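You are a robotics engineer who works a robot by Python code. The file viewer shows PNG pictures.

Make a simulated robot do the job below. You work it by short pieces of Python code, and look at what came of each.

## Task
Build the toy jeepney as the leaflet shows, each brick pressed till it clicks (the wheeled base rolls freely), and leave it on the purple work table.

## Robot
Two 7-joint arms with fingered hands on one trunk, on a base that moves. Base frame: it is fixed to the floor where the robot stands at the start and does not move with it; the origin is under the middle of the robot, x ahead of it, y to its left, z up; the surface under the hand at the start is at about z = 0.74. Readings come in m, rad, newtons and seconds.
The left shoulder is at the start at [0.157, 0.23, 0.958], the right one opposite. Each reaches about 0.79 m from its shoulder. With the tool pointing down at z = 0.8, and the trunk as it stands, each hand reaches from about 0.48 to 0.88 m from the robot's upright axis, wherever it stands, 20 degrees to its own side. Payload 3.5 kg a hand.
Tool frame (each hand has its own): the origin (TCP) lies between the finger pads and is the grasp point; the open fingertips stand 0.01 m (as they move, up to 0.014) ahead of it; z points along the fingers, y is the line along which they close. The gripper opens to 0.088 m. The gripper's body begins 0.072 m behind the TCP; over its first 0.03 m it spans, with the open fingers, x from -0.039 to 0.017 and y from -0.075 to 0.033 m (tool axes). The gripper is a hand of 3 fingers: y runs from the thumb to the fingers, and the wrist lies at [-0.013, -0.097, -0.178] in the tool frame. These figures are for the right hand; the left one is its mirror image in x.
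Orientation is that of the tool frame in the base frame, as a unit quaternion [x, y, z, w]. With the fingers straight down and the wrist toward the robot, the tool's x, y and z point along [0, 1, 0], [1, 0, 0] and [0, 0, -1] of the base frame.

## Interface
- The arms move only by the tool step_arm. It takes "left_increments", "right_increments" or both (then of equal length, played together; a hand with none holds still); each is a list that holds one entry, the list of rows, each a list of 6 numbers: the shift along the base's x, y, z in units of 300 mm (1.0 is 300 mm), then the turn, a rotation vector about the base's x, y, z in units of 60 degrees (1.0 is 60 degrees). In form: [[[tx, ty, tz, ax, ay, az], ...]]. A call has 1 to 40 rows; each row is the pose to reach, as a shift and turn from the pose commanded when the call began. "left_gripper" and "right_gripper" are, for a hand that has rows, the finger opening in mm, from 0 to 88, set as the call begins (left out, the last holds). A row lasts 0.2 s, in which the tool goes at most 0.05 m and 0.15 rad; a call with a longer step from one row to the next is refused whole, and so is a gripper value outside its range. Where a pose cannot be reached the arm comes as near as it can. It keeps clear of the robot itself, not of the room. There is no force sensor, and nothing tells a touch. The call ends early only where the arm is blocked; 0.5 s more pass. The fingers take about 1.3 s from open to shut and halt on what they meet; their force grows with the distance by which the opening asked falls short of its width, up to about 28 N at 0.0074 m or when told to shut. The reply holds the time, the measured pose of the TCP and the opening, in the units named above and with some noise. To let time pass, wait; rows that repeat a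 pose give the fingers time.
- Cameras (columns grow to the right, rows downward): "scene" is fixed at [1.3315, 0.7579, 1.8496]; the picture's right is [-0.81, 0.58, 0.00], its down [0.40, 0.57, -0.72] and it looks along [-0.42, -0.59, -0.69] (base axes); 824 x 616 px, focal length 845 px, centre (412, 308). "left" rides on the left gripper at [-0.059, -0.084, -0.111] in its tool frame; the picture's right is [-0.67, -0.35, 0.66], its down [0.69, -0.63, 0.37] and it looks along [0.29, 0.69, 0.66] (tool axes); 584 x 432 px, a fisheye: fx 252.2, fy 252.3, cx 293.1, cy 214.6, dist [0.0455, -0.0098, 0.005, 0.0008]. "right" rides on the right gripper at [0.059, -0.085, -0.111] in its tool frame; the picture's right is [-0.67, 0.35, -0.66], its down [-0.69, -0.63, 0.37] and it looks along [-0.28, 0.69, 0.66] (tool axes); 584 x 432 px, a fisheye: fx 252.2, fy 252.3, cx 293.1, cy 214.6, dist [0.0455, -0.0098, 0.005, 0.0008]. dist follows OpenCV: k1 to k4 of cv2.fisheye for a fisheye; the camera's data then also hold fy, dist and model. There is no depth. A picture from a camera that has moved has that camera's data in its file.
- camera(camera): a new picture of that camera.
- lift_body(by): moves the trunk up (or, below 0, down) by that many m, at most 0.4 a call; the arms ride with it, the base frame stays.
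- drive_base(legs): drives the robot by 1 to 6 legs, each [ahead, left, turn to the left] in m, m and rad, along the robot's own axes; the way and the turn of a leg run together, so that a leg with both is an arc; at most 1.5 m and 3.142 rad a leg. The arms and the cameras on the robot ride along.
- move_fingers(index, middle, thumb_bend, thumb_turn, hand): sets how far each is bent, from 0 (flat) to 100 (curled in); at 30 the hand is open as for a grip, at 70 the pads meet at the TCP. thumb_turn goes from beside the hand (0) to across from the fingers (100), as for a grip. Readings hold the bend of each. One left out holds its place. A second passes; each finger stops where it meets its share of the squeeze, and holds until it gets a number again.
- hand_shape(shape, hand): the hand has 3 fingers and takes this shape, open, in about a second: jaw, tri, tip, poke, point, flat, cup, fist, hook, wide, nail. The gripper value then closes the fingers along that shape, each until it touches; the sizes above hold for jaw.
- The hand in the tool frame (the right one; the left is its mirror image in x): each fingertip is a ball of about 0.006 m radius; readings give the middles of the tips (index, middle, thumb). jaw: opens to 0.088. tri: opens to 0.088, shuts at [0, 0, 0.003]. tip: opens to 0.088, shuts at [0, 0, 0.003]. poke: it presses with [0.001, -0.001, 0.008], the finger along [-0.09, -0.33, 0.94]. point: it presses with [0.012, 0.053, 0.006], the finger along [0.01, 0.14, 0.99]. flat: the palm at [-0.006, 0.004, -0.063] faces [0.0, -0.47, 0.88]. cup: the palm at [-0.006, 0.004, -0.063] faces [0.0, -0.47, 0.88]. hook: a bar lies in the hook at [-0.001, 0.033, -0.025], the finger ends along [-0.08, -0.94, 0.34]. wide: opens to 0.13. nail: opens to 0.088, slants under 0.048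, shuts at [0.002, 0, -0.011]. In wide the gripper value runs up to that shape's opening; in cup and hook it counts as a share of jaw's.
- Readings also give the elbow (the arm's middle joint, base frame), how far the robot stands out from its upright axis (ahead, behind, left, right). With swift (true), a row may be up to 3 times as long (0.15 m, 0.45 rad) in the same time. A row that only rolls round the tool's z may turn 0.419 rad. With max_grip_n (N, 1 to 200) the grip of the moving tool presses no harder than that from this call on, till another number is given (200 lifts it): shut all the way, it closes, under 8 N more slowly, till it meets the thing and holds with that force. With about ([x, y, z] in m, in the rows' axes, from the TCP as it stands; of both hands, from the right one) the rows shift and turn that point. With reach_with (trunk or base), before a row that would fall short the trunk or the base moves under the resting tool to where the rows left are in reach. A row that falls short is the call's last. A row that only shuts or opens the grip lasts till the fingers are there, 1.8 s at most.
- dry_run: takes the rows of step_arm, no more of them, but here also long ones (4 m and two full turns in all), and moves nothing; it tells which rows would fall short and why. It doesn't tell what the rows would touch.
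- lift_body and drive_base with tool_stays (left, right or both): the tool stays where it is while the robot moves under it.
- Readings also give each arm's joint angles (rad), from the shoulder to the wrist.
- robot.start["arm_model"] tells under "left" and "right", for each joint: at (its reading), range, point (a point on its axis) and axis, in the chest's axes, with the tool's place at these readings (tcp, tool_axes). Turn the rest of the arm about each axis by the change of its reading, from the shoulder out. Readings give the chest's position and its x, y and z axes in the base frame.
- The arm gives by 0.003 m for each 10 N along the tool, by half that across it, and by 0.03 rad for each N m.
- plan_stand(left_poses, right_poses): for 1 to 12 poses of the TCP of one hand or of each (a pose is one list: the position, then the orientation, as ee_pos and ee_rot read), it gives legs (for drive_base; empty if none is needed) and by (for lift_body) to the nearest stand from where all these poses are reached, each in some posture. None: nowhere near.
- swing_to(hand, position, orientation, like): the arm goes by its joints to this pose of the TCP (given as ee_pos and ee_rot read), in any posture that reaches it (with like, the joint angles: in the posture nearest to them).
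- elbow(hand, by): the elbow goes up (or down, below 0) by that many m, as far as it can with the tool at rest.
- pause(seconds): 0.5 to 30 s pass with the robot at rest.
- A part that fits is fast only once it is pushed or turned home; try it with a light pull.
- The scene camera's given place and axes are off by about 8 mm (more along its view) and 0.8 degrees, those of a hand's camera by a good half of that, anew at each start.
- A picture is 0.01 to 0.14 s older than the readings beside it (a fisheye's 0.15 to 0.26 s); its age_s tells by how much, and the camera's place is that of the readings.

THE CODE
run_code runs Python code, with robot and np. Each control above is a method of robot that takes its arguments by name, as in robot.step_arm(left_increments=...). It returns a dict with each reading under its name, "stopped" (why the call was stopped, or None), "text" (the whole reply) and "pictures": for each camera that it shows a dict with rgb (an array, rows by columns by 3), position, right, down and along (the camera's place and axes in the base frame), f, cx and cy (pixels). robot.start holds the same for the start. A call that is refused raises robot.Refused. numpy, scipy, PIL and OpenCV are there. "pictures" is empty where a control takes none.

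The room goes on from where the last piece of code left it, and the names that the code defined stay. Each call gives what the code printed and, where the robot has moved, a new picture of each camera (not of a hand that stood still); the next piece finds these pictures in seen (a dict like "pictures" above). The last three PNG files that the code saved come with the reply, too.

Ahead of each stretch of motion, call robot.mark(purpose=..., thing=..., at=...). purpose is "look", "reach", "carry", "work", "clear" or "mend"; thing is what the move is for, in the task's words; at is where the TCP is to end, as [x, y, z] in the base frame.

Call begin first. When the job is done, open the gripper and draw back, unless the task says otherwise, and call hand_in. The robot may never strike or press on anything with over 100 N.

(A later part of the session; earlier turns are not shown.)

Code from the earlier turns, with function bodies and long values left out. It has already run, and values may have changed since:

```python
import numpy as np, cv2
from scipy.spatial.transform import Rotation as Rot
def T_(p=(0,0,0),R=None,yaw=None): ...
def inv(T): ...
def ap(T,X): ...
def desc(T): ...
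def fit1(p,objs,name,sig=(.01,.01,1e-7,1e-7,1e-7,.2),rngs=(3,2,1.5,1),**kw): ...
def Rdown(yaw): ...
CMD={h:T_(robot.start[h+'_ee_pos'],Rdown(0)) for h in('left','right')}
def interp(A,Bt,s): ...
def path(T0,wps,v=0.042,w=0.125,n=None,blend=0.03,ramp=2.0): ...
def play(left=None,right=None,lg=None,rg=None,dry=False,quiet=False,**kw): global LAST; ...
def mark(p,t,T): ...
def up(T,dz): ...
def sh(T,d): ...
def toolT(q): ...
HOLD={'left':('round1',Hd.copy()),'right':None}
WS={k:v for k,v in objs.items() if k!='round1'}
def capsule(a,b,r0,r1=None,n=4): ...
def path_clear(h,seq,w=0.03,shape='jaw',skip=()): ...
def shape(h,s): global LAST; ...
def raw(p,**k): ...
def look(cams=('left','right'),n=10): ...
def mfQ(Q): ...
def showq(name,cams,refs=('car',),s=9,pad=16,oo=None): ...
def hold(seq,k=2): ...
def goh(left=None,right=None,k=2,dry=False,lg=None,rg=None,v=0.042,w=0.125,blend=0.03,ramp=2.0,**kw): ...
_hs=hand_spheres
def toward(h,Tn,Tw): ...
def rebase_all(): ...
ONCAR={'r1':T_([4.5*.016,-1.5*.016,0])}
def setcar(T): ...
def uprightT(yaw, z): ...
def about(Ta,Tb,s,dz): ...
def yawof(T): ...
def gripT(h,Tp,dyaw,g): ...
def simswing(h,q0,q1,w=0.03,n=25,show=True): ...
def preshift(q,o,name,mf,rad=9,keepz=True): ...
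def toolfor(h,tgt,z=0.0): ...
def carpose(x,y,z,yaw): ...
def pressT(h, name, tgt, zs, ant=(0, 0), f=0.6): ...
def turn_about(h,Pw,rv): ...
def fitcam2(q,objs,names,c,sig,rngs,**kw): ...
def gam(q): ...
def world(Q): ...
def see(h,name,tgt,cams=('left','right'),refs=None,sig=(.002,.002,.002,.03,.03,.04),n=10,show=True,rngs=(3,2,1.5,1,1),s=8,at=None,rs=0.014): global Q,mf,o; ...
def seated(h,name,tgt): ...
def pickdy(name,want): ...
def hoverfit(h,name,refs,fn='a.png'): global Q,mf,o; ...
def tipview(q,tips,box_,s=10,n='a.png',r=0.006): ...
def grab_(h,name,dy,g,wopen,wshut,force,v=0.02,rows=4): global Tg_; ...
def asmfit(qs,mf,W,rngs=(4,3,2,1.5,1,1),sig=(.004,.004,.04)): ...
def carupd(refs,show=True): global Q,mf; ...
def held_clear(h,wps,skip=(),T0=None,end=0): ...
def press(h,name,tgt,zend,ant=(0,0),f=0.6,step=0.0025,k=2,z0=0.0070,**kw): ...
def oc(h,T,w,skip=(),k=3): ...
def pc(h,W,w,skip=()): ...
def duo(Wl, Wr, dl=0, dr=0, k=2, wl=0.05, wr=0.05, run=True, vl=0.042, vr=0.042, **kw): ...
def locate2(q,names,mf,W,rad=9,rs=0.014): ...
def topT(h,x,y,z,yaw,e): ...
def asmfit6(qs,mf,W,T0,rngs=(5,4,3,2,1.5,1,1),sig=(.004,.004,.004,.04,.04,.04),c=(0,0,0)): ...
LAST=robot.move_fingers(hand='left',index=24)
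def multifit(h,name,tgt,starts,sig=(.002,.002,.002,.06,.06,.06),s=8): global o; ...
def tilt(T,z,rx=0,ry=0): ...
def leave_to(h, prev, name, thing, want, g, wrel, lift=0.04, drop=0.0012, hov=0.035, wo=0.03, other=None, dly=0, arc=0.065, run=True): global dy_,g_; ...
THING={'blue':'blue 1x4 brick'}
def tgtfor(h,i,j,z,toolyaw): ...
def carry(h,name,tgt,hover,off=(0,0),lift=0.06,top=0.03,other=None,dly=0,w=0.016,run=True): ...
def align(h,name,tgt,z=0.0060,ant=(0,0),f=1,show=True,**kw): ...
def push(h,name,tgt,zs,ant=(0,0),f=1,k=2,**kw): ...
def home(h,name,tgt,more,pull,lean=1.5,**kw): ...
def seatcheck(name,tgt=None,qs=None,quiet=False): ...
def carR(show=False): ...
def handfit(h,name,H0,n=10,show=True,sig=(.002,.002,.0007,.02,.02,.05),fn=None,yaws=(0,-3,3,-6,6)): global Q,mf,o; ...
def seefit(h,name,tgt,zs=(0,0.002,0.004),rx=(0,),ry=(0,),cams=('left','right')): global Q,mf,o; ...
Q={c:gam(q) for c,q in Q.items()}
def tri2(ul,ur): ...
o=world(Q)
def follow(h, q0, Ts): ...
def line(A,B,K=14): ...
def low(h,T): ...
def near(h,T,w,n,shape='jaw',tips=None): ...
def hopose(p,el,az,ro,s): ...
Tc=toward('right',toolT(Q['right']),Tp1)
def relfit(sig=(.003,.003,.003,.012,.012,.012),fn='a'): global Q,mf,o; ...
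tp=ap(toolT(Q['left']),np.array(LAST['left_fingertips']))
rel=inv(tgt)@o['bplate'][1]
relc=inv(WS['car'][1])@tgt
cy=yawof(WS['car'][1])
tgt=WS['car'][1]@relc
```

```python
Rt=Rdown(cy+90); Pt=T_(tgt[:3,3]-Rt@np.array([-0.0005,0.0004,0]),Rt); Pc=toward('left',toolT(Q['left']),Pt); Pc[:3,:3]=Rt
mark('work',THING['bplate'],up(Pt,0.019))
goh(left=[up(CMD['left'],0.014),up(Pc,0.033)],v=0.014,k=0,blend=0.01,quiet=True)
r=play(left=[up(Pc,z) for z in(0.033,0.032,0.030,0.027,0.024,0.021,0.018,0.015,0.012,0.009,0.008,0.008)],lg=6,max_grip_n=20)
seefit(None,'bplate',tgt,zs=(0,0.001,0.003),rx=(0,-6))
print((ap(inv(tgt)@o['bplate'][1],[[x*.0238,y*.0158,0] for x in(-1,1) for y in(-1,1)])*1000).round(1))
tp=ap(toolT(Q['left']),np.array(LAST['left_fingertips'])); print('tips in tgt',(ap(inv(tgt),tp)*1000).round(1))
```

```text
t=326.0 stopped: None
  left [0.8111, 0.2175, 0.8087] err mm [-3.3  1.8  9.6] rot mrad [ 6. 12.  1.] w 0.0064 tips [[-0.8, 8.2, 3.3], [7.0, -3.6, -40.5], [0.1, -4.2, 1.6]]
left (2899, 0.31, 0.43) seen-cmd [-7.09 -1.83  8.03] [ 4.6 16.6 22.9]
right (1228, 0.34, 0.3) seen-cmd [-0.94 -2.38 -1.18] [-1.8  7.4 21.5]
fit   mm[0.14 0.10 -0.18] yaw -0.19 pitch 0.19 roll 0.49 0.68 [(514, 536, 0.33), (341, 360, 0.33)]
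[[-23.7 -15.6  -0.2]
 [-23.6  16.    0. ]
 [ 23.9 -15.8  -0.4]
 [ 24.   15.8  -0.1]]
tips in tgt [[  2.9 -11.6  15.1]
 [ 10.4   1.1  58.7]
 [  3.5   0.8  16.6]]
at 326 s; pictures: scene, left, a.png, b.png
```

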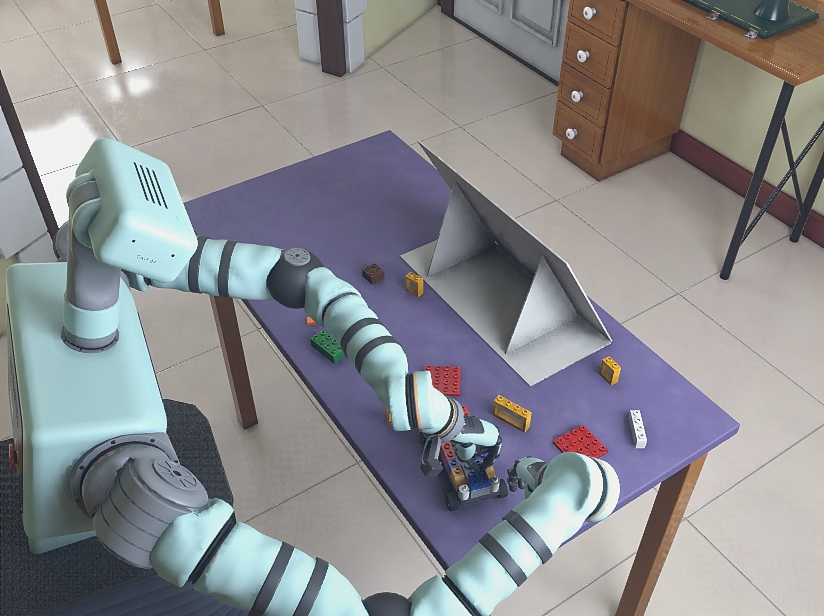

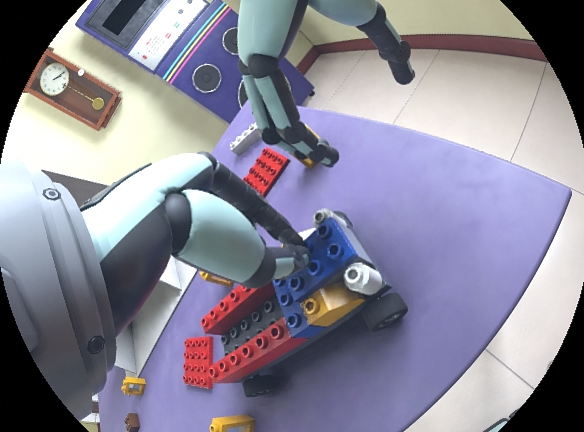

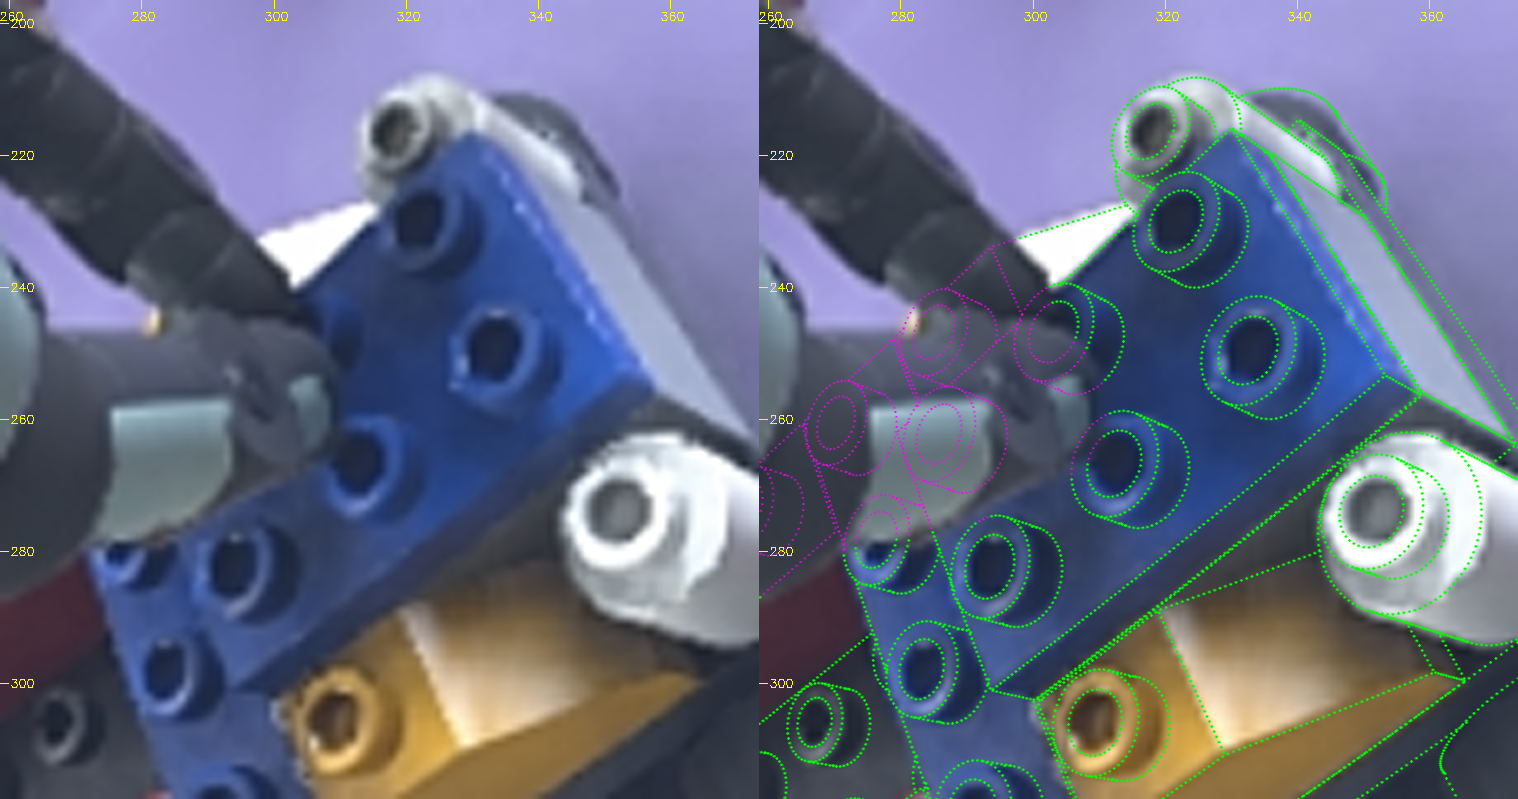

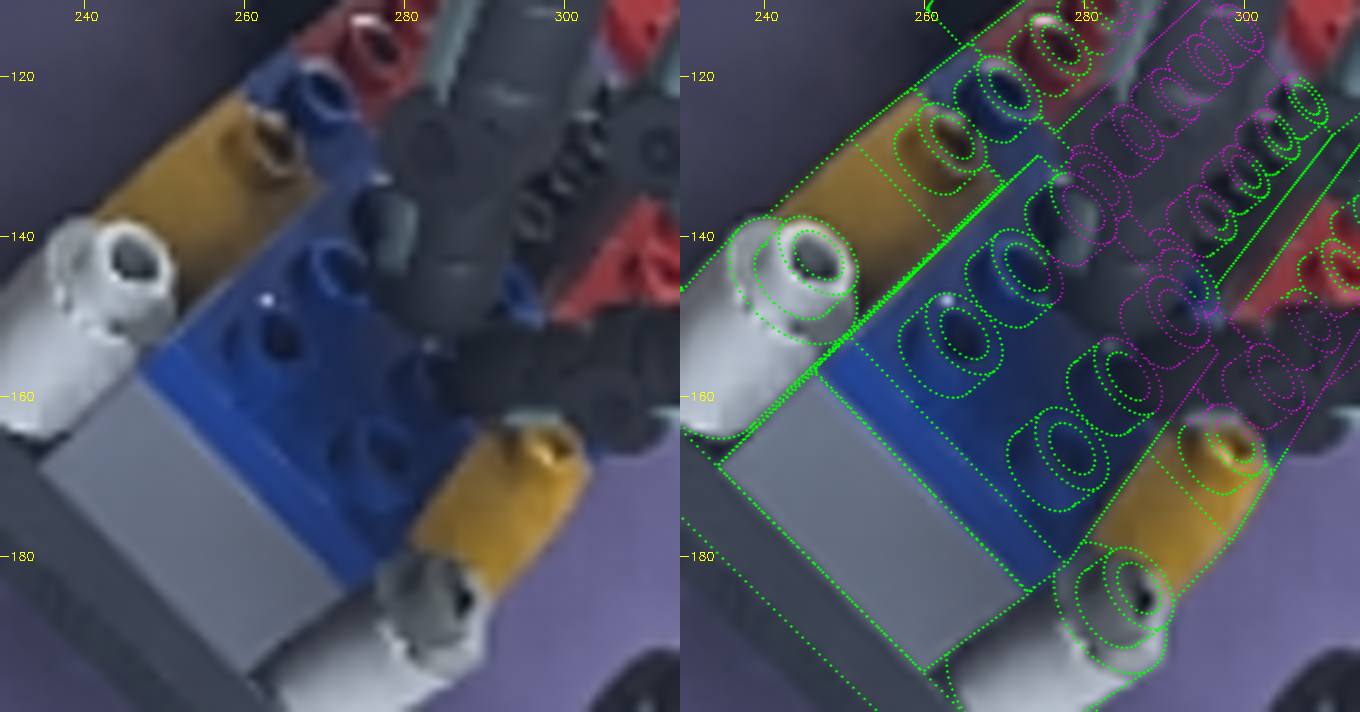

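```python
WS['bplate']=('p23',tgt.copy()); ONCAR['bplate']=inv(WS['car'][1])@tgt
THING['tile']='orange tile 1x2'
dy_=pickdy('tile',150); Rg=Rdown(yawof(WS['tile'][1])+dy_); Tg=T_(WS['tile'][1][:3,3]+[0,0,0.0095]-Rg@np.array([-0.002,0.0006,0]),Rg); print(desc(Tg),oc('left',Tg,0.044,['tile']))
A=CMD['left']; B=up(A,0.020); Hv=up(Tg,0.022); Mid=interp(B,Hv,0.5); Mid[2,3]=0.86
W=[up(B,0.025),Mid,up(Hv,0.035),Hv]; print(path_clear('left',W,0.044,'jaw',('tile','bplate')))
r=play(left=[B]+path(B,W,0.042,0.125,None,0.03,2.0),dry=True)
if 'every row is in reach' in r['text']:
    mark('clear',THING['bplate'],up(B,0.025)); play(left=[up(A,z) for z in(0.005,0.012,0.020)],quiet=True)
    mark('reach',THING['tile'],Tg); r=goh(left=W,lg=44,k=3); print(r['left_joint angles'])
    hoverfit('left','tile',['green','brown','winB','roofA']); carR(show=True)
```

```text
mm[812.77 -257.60 748.02] yaw -119.97 pitch 0.00 roll -180.00 [(36, 'green'), (100, 'brown'), (139, 'winB')]
[('slope2', -3), ('slope1', -3), ('round2', -2), ('green', 36)]
every row is in reach
t=331.5 stopped: None
  left [0.812, -0.2557, 0.7691] err mm [-0.8  1.9 -0.9] rot mrad [4. 0. 7.] w 0.0428 tips [[-0.7, 27.6, 4.4], [7.3, -2.1, -39.1], [0.0, -29.3, 3.2]]
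[1.021, 1.662, -1.068, 2.386, 1.014, -0.946, 1.349]
left (1622, 0.27, 0.37) seen-cmd [ 0.37 -0.24 -0.35] [ 5.6 -1.4  5.3]
tile moved mm[0.08 -0.12 0.00] yaw -0.05 pitch 0.00 roll 0.00 [(137, 138, 0.18)] [0.15 0.1  0.   0.   0.   9.99]
right (1059, 0.34, 0.22) seen-cmd [ 3.37  0.91 -0.18]
car moved mm[3.27 -1.07 0.00] yaw -1.09 pitch 0.00 roll 0.00 [0.08 0.06 1.12]
mm[796.34 165.69 769.66] yaw 71.03 pitch 0.00 roll 0.00
at 332 s; pictures: scene, left, a.png, c.png
```

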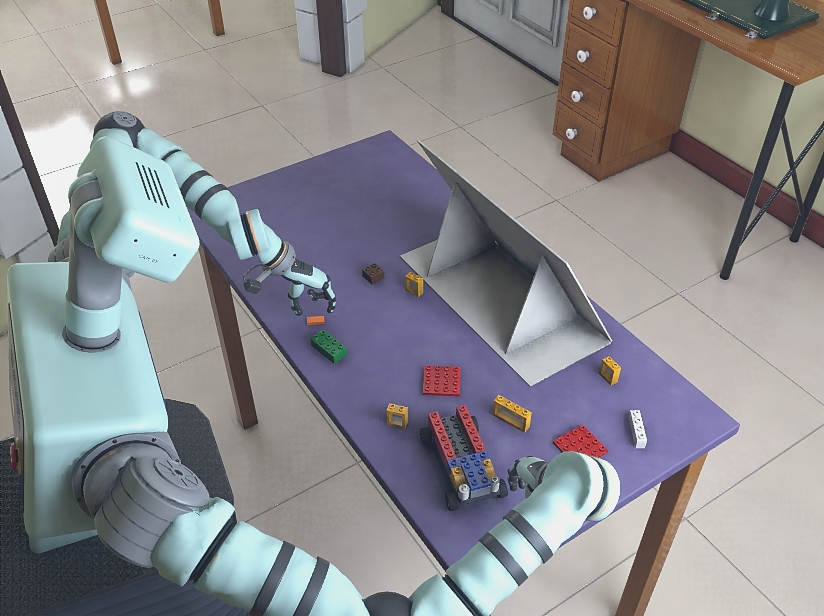

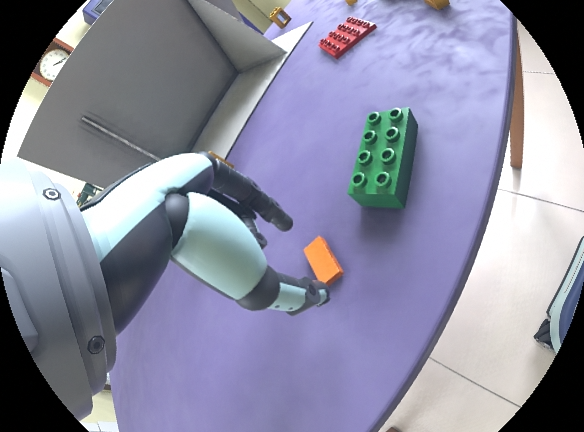

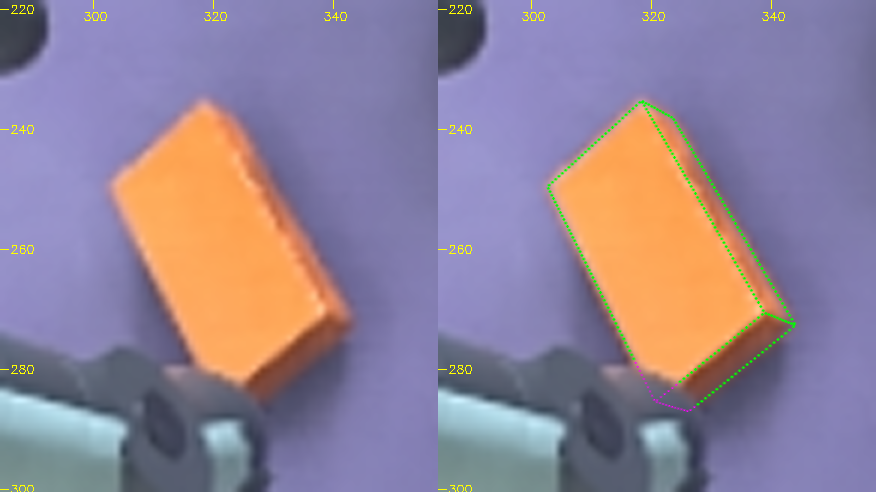

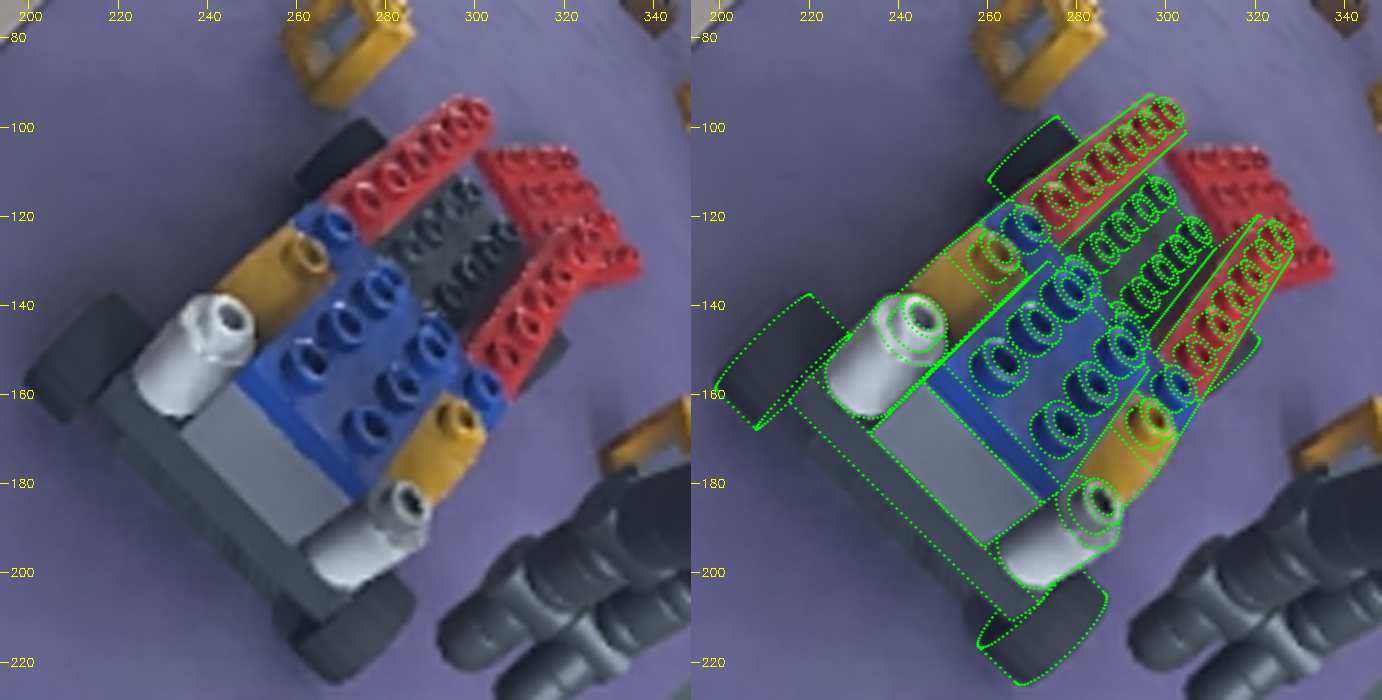

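```python
cy=yawof(WS['car'][1])
Rg=Rdown(yawof(WS['tile'][1])+dy_)@Rot.from_euler('x',-2,degrees=True).as_matrix(); Tg=T_(WS['tile'][1][:3,3]+[0,0,0.008]-Rg@np.array([-0.002,0.0004,0]),Rg)
Tc=toward('left',toolT(Q['left']),Tg); Tc[:3,:3]=Rg
goh(left=[up(Tc,0.012),Tc],v=0.008,k=3,blend=0.008)
hoverfit('left','tile',['green','brown','winB','roofA'])
def tipsin(h,n): return (ap(inv(WS[n][1])@toolT(Q[h]),np.array(LAST[h+'_fingertips']))*1000).round(1)
print(tipsin('left','tile'))
```

```text
Traceback (most recent call last):
  File "code208", line 3, in <module>
    Tc=toward('left',toolT(Q['left']),Tg); Tc[:3,:3]=Rg
                           ~^^^^^^^^
KeyError: 'left'
at 332 s; pictures: none, as the robot has not moved
```

```python
hoverfit('left','tile',['green','brown','winB','roofA'])
Rg=Rdown(yawof(WS['tile'][1])+dy_)@Rot.from_euler('x',-2,degrees=True).as_matrix(); Tg=T_(WS['tile'][1][:3,3]+[0,0,0.008]-Rg@np.array([-0.002,0.0004,0]),Rg)
Tc=toward('left',toolT(Q['left']),Tg); Tc[:3,:3]=Rg
goh(left=[up(Tc,0.012),Tc],v=0.008,k=3,blend=0.008)
hoverfit('left','tile',['green','brown','winB','roofA'])
def tipsin(h,n): return (ap(inv(WS[n][1])@toolT(Q[h]),np.array(LAST[h+'_fingertips']))*1000).round(1)
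print(tipsin('left','tile'))
```

```text
left (1622, 0.26, 0.37) seen-cmd [ 0.46 -0.33 -0.21] [ 5.3 -1.6  5.4]
tile moved mm[0.05 -0.08 0.00] yaw -0.03 pitch 0.00 roll 0.00 [(137, 138, 0.19)] [ 0.15  0.1   0.    0.    0.   10.04]
t=333.4 stopped: None
  left [0.811, -0.2551, 0.7515] err mm [-1.1  2.3  4.8] rot mrad [  1. -10.  -5.] w 0.0444 tips [[-0.7, 27.6, 4.4], [7.3, -2.1, -39.1], [0.5, -28.8, 1.7]]
left (1701, 0.27, 0.39) seen-cmd [-0.3   0.45  2.97] [-1.4 -9.7 -2.7]
tile moved mm[0.02 -0.05 0.00] yaw -0.16 pitch 0.00 roll 0.00 [(135, 135, 0.22)] [0.16 0.1  0.   0.   0.   9.52]
[[-28.4  -1.    7.5]
 [  2.4  -9.1  50.2]
 [ 28.1  -2.1   8.7]]
at 333 s; pictures: scene, left, a.png
```

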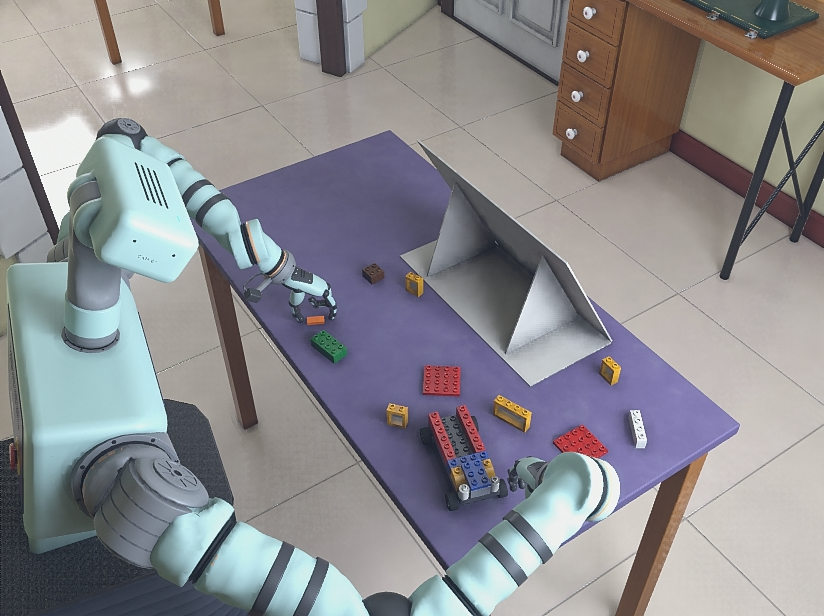

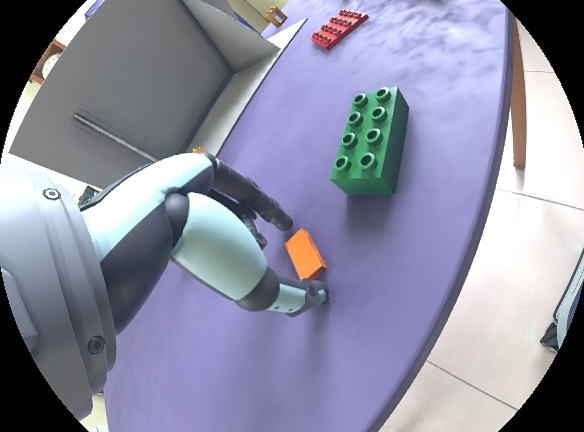

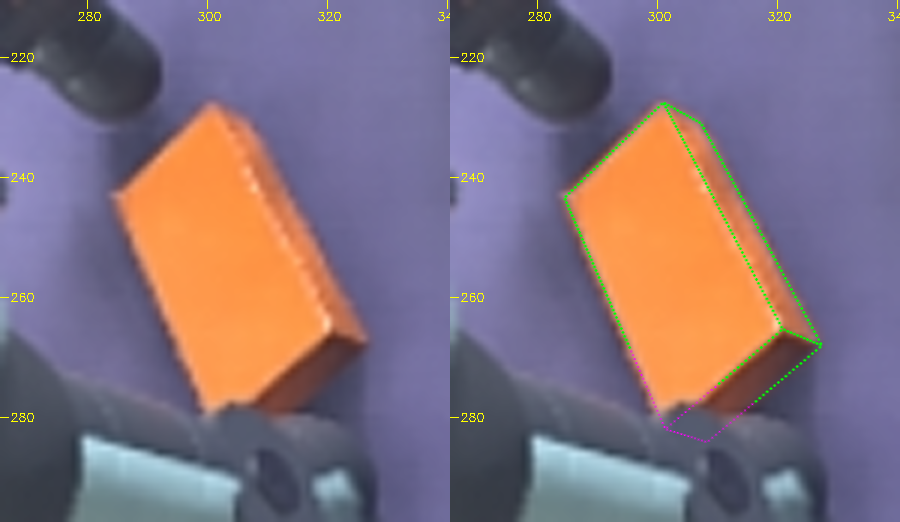

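```python
A=up(CMD['left'],0.0026)
r=play(left=[A,A],quiet=True)
r=play(left=[A],lg=0,max_grip_n=4)
hoverfit('left','tile',['green','brown','winB','roofA']); print(tipsin('left','tile')); print(desc(inv(toolT(Q['left']))@WS['tile'][1]))
```

```text
t=335.5 stopped: None
  left [0.8125, -0.2547, 0.7516] err mm [0.4 2.7 2.3] rot mrad [ 0. -1. -4.] w 0.0233 tips [[0.6, 16.0, 3.6], [7.1, -2.6, -43.7], [0.3, -23.1, 3.5]]
left (1641, 0.3, 0.37) seen-cmd [0.01 0.77 1.56] [ 2.  -5.3 -1.7]
tile moved mm[2.06 -0.01 0.00] yaw 0.10 pitch 0.00 roll 0.00 [(106, 106, 0.26)] [ 0.24  0.11  0.    0.    0.   10.23]
[[-18.7  -1.8   9.3]
 [  1.3  -8.5  55.9]
 [ 20.4  -1.5   8.1]]
mm[-1.16 -3.00 12.27] yaw -90.04 pitch 1.79 roll 179.75
at 336 s; pictures: scene, left, a.png
```

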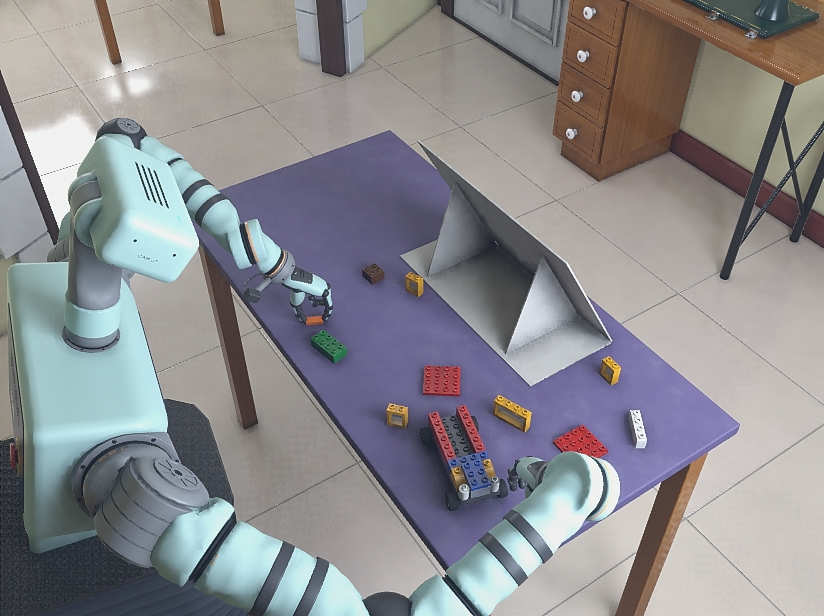

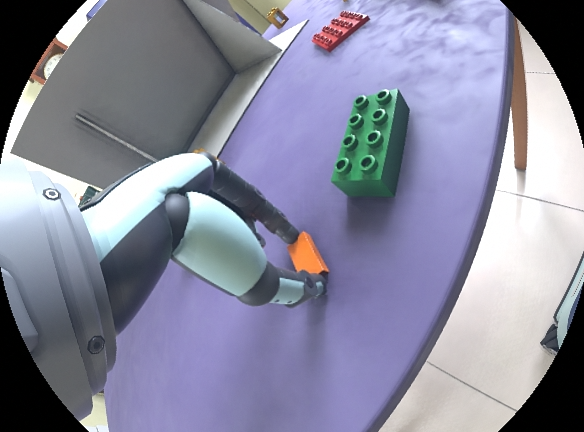

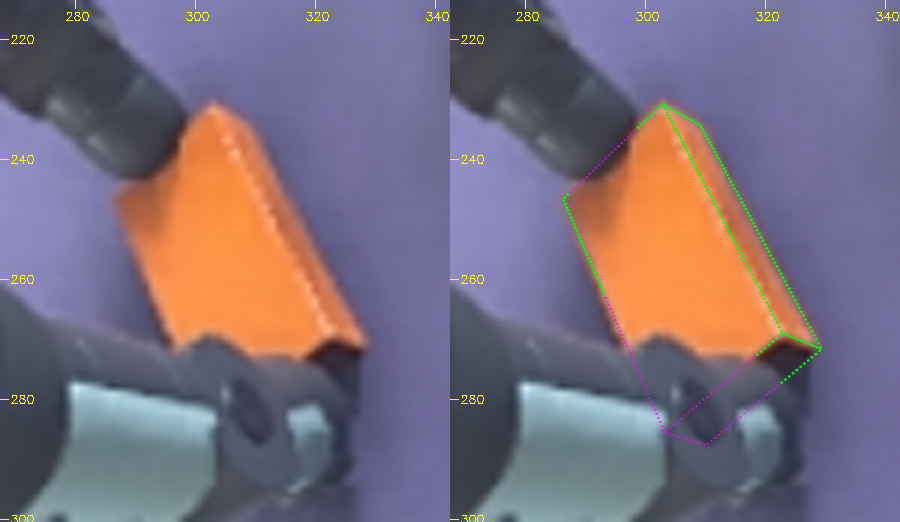

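```python
Rg=Rdown(yawof(WS['tile'][1])+dy_); Tg=T_(WS['tile'][1][:3,3]+[0,0,-0.0062]-Rg@np.array([-0.0022,0.0,0]),Rg)
e=np.array([0.0002,0.0,0.0]); Tc=sh(Tg,-e); B=up(Tc,0.0215)
mark('reach',THING['tile'],Tg)
r=play(left=[CMD['left'],interp(CMD['left'],B,.5),B],lg=44,max_grip_n=10,quiet=True)
shape('left','nail')
r=play(left=[B]*4+hold(path(B,[Tc],0.007,0.03,None,0.001,1.0),3),lg=40)
_hs0=_hs
def _hs(h,w=0.03,shape='jaw',tips=None):
    if shape!='nail' or tips is None or tips[0][2]>-0.005: return _hs0(h,w,'tip' if shape=='nail' else shape,tips)
    C0,R0=_hs0(h,w,'tip',tips); sg=-1 if h=='left' else 1; i,m,t=[np.array(x) for x in tips]
    dip=i+[0,0.0135,-0.004]; pip=np.array([sg*0.005,0.55*dip[1]+0.021,-0.030]); ip=t+[sg*0.002,-0.0185,-0.005]; mp=np.array([0,0.6*ip[1]-0.019,-0.044])
    S=capsule(i,dip,0.006,0.007,5)+capsule(dip,pip,0.007,0.009,6)+capsule(pip,(sg*0.011,0.022,-0.073),0.009,None,6)+capsule(t,ip,0.0062,0.0078,6)+capsule(ip,mp,0.0078,0.009,8)+capsule(mp,(sg*0.005,-0.035,-0.08),0.011,0.014,7)
    S+=capsule(m,(-sg*0.002,-0.001,-0.032),0.007)+capsule((-sg*0.002,-0.001,-0.032),(-sg*0.006,0.0235,-0.0253),0.008)+capsule((-sg*0.006,0.0235,-0.0253),(-sg*0.013,0.022,-0.073),0.009)
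    return np.vstack([[s[0] for s in S],C0[-7:]]),np.r_[[s[1] for s in S],R0[-7:]]
hoverfit('left','tile',['green','brown','winB','roofA']); print(tipsin('left','tile'))
```

```text
t=342.0 stopped: None
  left [0.8131, -0.2566, 0.7346] err mm [-0.6  2.2  2.3] rot mrad [ 2. -3.  2.] w 0.0404 tips [[-0.6, 26.1, -11.0], [7.0, -3.7, -40.5], [-1.2, -25.9, -11.3]]
left (1628, 0.3, 0.4) seen-cmd [0.17 0.32 2.01] [ 2.7 -8.   1.3]
tile moved mm[-1.18 -0.17 0.00] yaw -0.66 pitch 0.00 roll 0.00 [(160, 161, 0.22)] [0.13 0.09 0.   0.   0.   8.2 ]
[[-25.2  -1.6   6.7]
 [  4.6  -9.   36.3]
 [ 26.8  -0.3   7.3]]
at 342 s; pictures: scene, left, a.png
```

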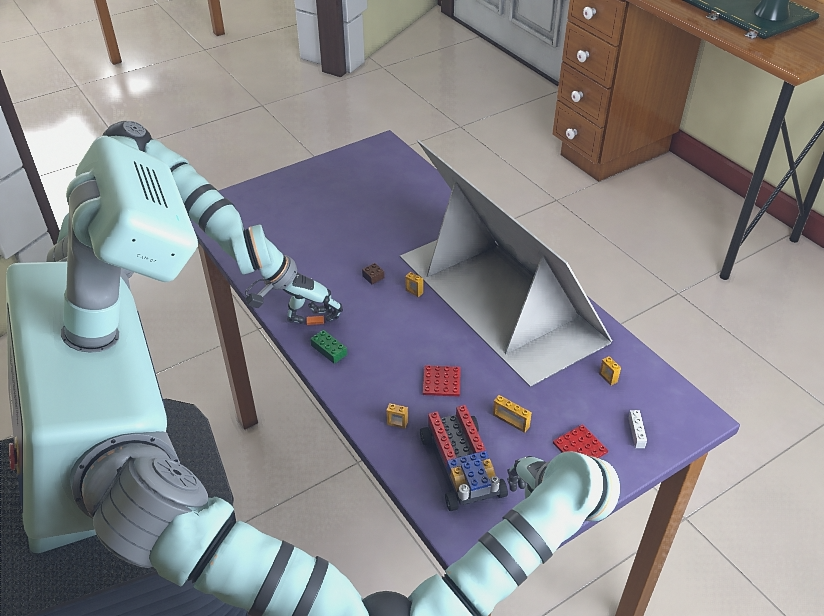

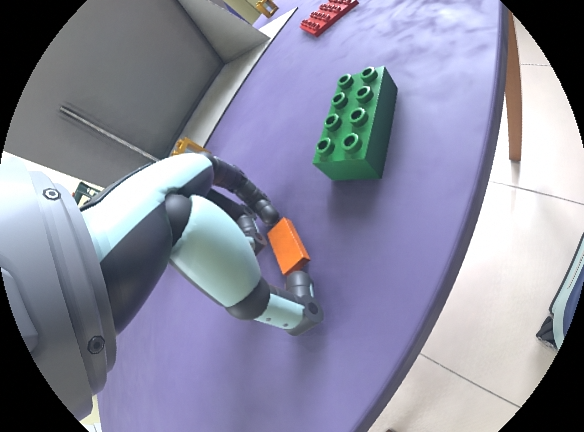

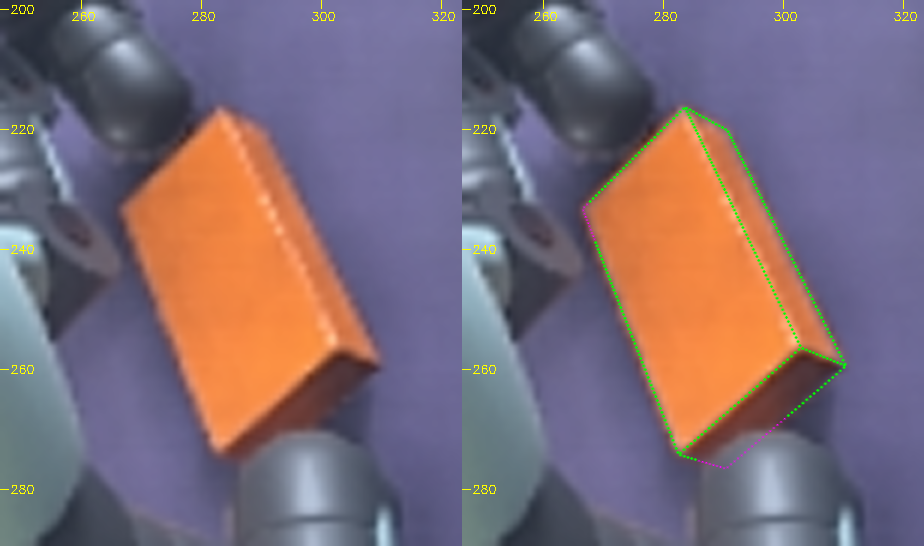

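```python
A=up(CMD['left'],0.0008)
r=play(left=[A],lg=0,max_grip_n=4)
hoverfit('left','tile',['green','brown','winB','roofA']); print(tipsin('left','tile')); print(desc(inv(toolT(Q['left']))@WS['tile'][1]))
```

```text
t=342.7 stopped: None
  left [0.8106, -0.2561, 0.7348] err mm [-3.1  2.7  1.7] rot mrad [ 3. -1.  2.] w 0.0321 tips [[-0.7, 19.5, -10.9], [7.0, -3.7, -40.5], [-1.3, -23.8, -11.4]]
left (1671, 0.29, 0.39) seen-cmd [-1.3   1.07  1.58] [ 5.9 -8.1  1.4]
tile moved mm[-0.43 -0.06 0.00] yaw 0.13 pitch 0.00 roll 0.00 [(142, 142, 0.2)] [0.17 0.09 0.   0.   0.   8.35]
[[-19.8  -1.4   7. ]
 [  3.4  -9.1  36.6]
 [ 23.5  -0.4   7.7]]
mm[-1.84 -0.25 -3.80] yaw -89.40 pitch -0.23 roll 179.47
at 343 s; pictures: scene, left, a.png
```

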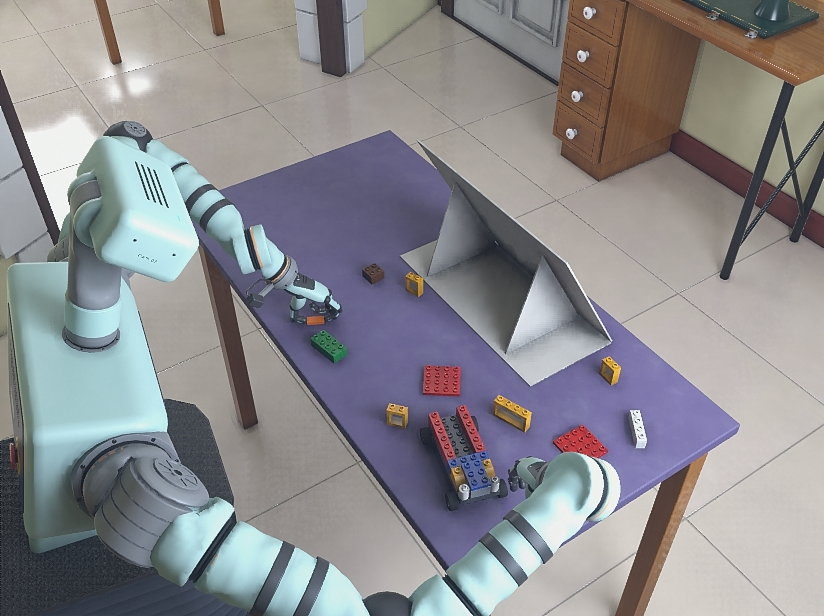

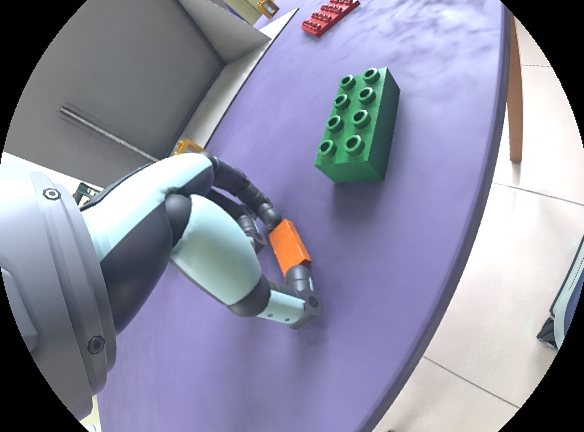

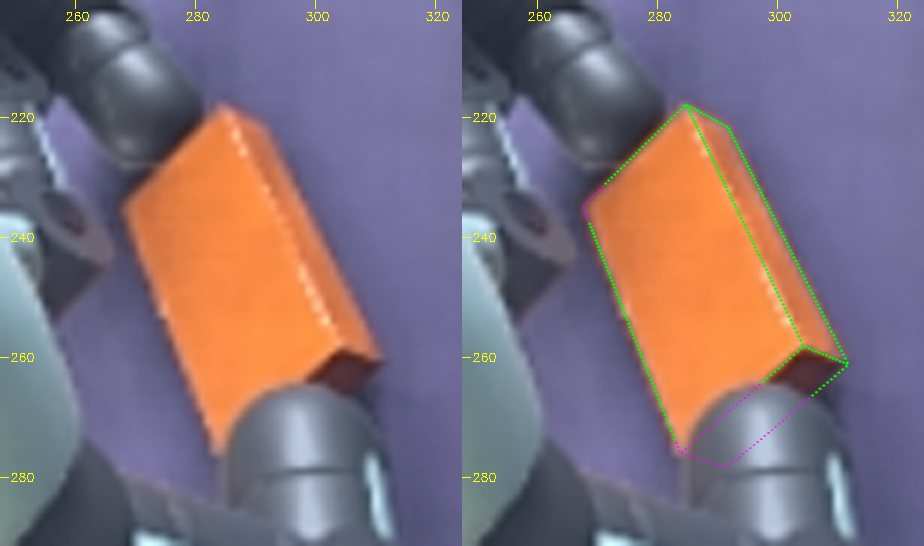

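```python
H=inv(toolT(Q['left']))@WS['tile'][1]; HOLD['left']=('tile',H)
Pa=T_(ap(WS['green'][1],[[0.016,0,0.0238]])[0],WS['tile'][1][:3,:3]); Ta=Pa@inv(H); Ta[:3,:3]=CMD['left'][:3,:3]; Ta=sh(Ta,[0.0003,-0.0005,0])
A=CMD['left']; W=[up(A,0.0335),up(Ta,0.0065),Ta]; print(desc(A),desc(Ta),held_clear('left',W[:2]))
p=[up(A,z) for z in(0.001,0.0018,0.004,0.011)]+path(up(A,0.011),W,0.022,0.1,None,0.012,0.6)+[up(Ta,z) for z in(-0.002,-0.0038,-0.0045,-0.0045)]
print(len(p),[np.round(T[:3,3]*1000,1).tolist() for T in p]); print(held_clear('left',p[:-5]))
```

```text
mm[813.72 -258.81 733.12] yaw -120.11 pitch 0.00 roll -180.00 mm[834.11 -195.44 758.50] yaw -120.11 pitch 0.00 roll -180.00 [('green', np.float64(6.4)), ('brown', np.float64(129.5)), ('winB', np.float64(174.6)), ('roofA', np.float64(176.6))]
13 [[813.7, -258.8, 734.1], [813.7, -258.8, 734.9], [813.7, -258.8, 737.1], [813.7, -258.8, 744.1], [813.9, -258.2, 760.0], [818.9, -242.6, 766.2], [824.8, -224.5, 765.7], [830.6, -206.3, 765.3], [834.1, -195.4, 758.5], [834.1, -195.4, 756.5], [834.1, -195.4, 754.7], [834.1, -195.4, 754.0], [834.1, -195.4, 754.0]]
[('green', np.float64(6.6)), ('brown', np.float64(129.5)), ('winB', np.float64(174.6)), ('roofA', np.float64(183.2))]
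at 343 s; pictures: none, as the robot has not moved
```

```python
p=[up(A,z) for z in(0.001,0.0018,0.004,0.011)]+path(up(A,0.011),W[:2],0.022,0.1,None,0.012,0.6)+[up(Ta,z) for z in(0.004,0.0005,-0.002,-0.0038,-0.0045,-0.0045)]
mark('carry',THING['tile'],Ta)
r=play(left=p,max_grip_n=3)
Q,mf=look(('left',),10); Q={c:gam(q) for c,q in Q.items()}; W_=world(Q); W_['tile']=('tile',Pa)
Q['left']=locate2(Q['left'],['green','brown','winB','roofA','winA'],mf,W_,rs=0.006); mf=mfQ(Q); print(Q['left']['fit'],((toolT(Q['left'])[:3,3]-CMD['left'][:3,3])*1000).round(2))
o=world(Q); o['tile']=('tile',Pa); preshift(Q['left'],o,'tile',mf,rad=8); o['tile'][1][2,3]=Pa[2,3]
b,st=fit1([Q['left']],o,'tile',sig=(.003,.003,.0002,.03,.03,.05),rngs=(4,3,2,1.5,1,1),maskf=mf); print(desc(inv(Pa)@o['tile'][1]),st); WS['tile']=o['tile']
print(tipsin('left','tile'),desc(inv(toolT(Q['left']))@o['tile'][1])); showq('tile',('left',),['green'],s=8,pad=26)
```

```text
t=346.2 stopped: None
  left [0.8345, -0.1949, 0.7584] err mm [0.4 0.5 4.4] rot mrad [-0. -7. -1.] w 0.028 tips [[-1.9, 19.7, -11.5], [6.6, -3.3, -44.3], [-1.0, -19.7, -12.1]]
(1357, 0.29, 0.3) [0.46 0.76 3.14]
mm[-0.21 0.29 0.02] yaw -1.49 pitch 0.08 roll -1.50 [(116, 122, 0.21)]
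[[-19.3  -0.4   6.2]
 [  3.8  -8.9  38.9]
 [ 20.1   0.1   7. ]] mm[-1.49 0.47 -5.20] yaw -87.91 pitch -0.38 roll 178.54
at 346 s; pictures: scene, left, a.png
```

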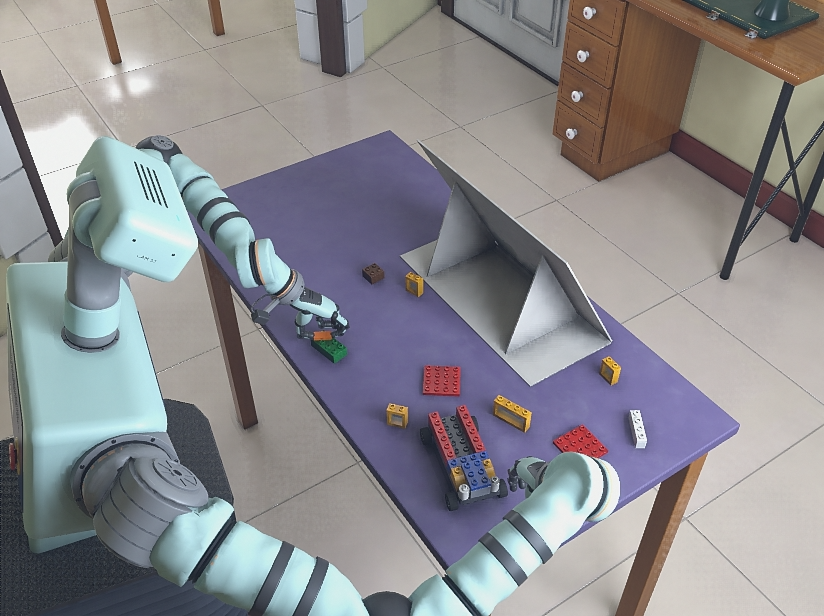

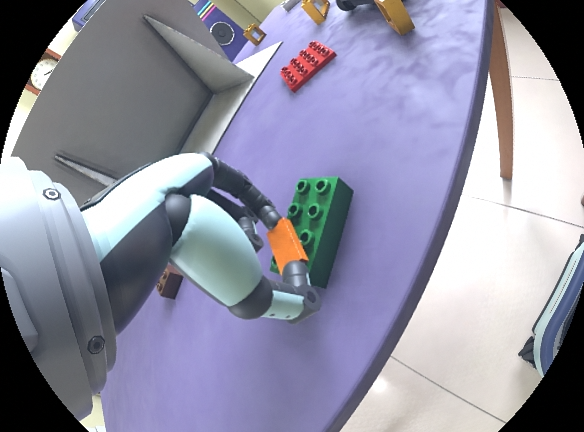

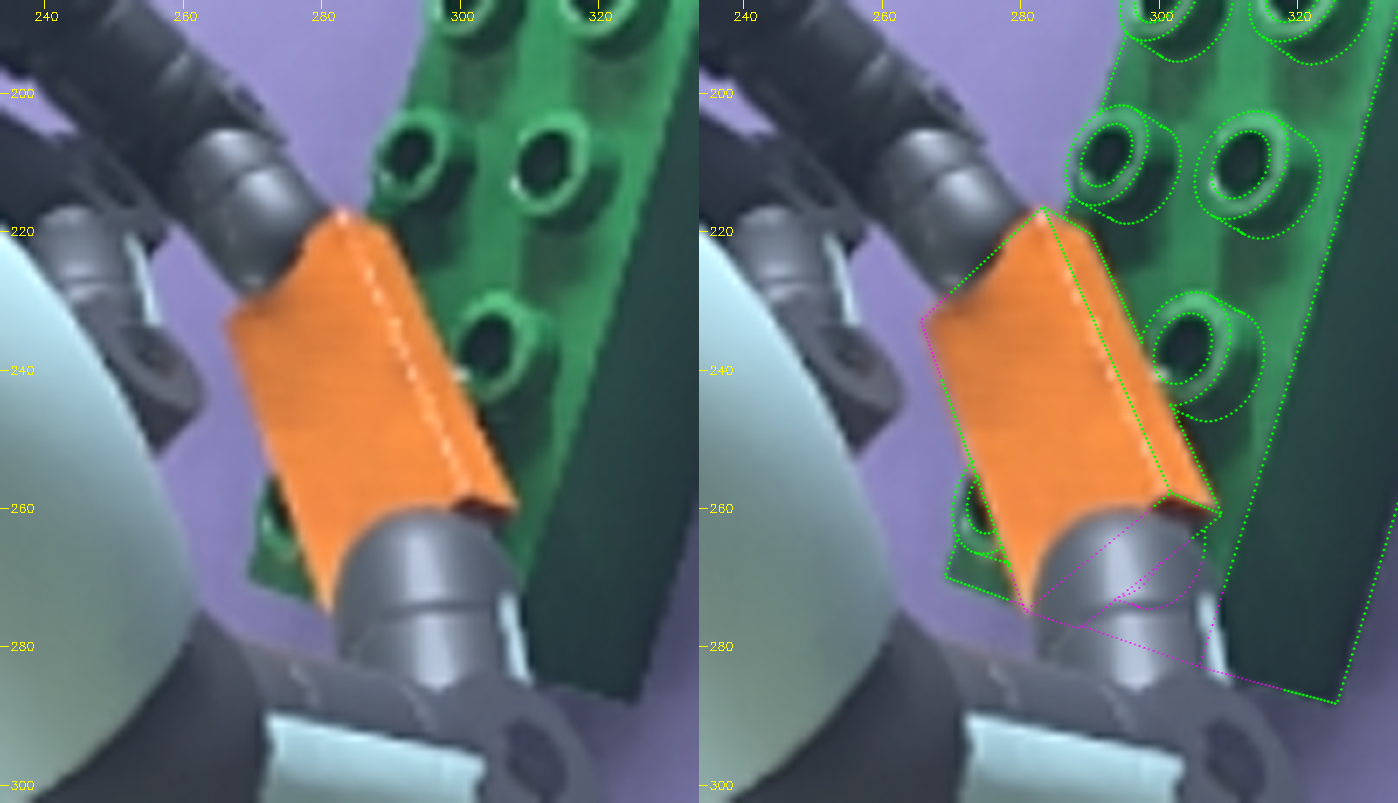

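```python
A=up(CMD['left'],0.0015)
r=play(left=[A]*3,lg=38)
def anvfit():
    global Q,mf,o
    Q,mf=look(('left',),10); Q={c:gam(q) for c,q in Q.items()}; W_=dict(WS)
    Q['left']=locate2(Q['left'],['green','brown','winB','roofA','winA'],mf,W_,rs=0.006); mf=mfQ(Q); print(Q['left']['fit'],((toolT(Q['left'])[:3,3]-CMD['left'][:3,3])*1000).round(2))
    o=dict(WS); b,st=fit1([Q['left']],o,'tile',sig=(.002,.002,.0002,.03,.03,.05),rngs=(4,3,2,1.5,1,1),maskf=mf); print(desc(inv(Pa)@o['tile'][1]),st); WS['tile']=o['tile']
    print(tipsin('left','tile'),desc(inv(toolT(Q['left']))@o['tile'][1])); showq('tile',('left',),['green'],s=8,pad=26)
anvfit()
```

```text
t=347.3 stopped: None
  left [0.8341, -0.1948, 0.7567] err mm [-0.   0.6  1.2] rot mrad [ 1. -6.  0.] w 0.038 tips [[-0.5, 24.6, -9.9], [6.6, -3.1, -42.8], [-0.6, -24.7, -11.3]]
(1352, 0.3, 0.29) [ 0.6  -0.06  0.55]
mm[-0.27 -0.03 0.05] yaw -1.74 pitch 0.54 roll -2.08 [(148, 149, 0.18)]
[[-23.5  -2.4   3.1]
 [  3.9  -9.5  36.2]
 [ 25.7  -0.3   5.4]] mm[-1.80 1.05 -6.32] yaw -87.61 pitch -0.88 roll 177.97
at 347 s; pictures: scene, left, a.png
```

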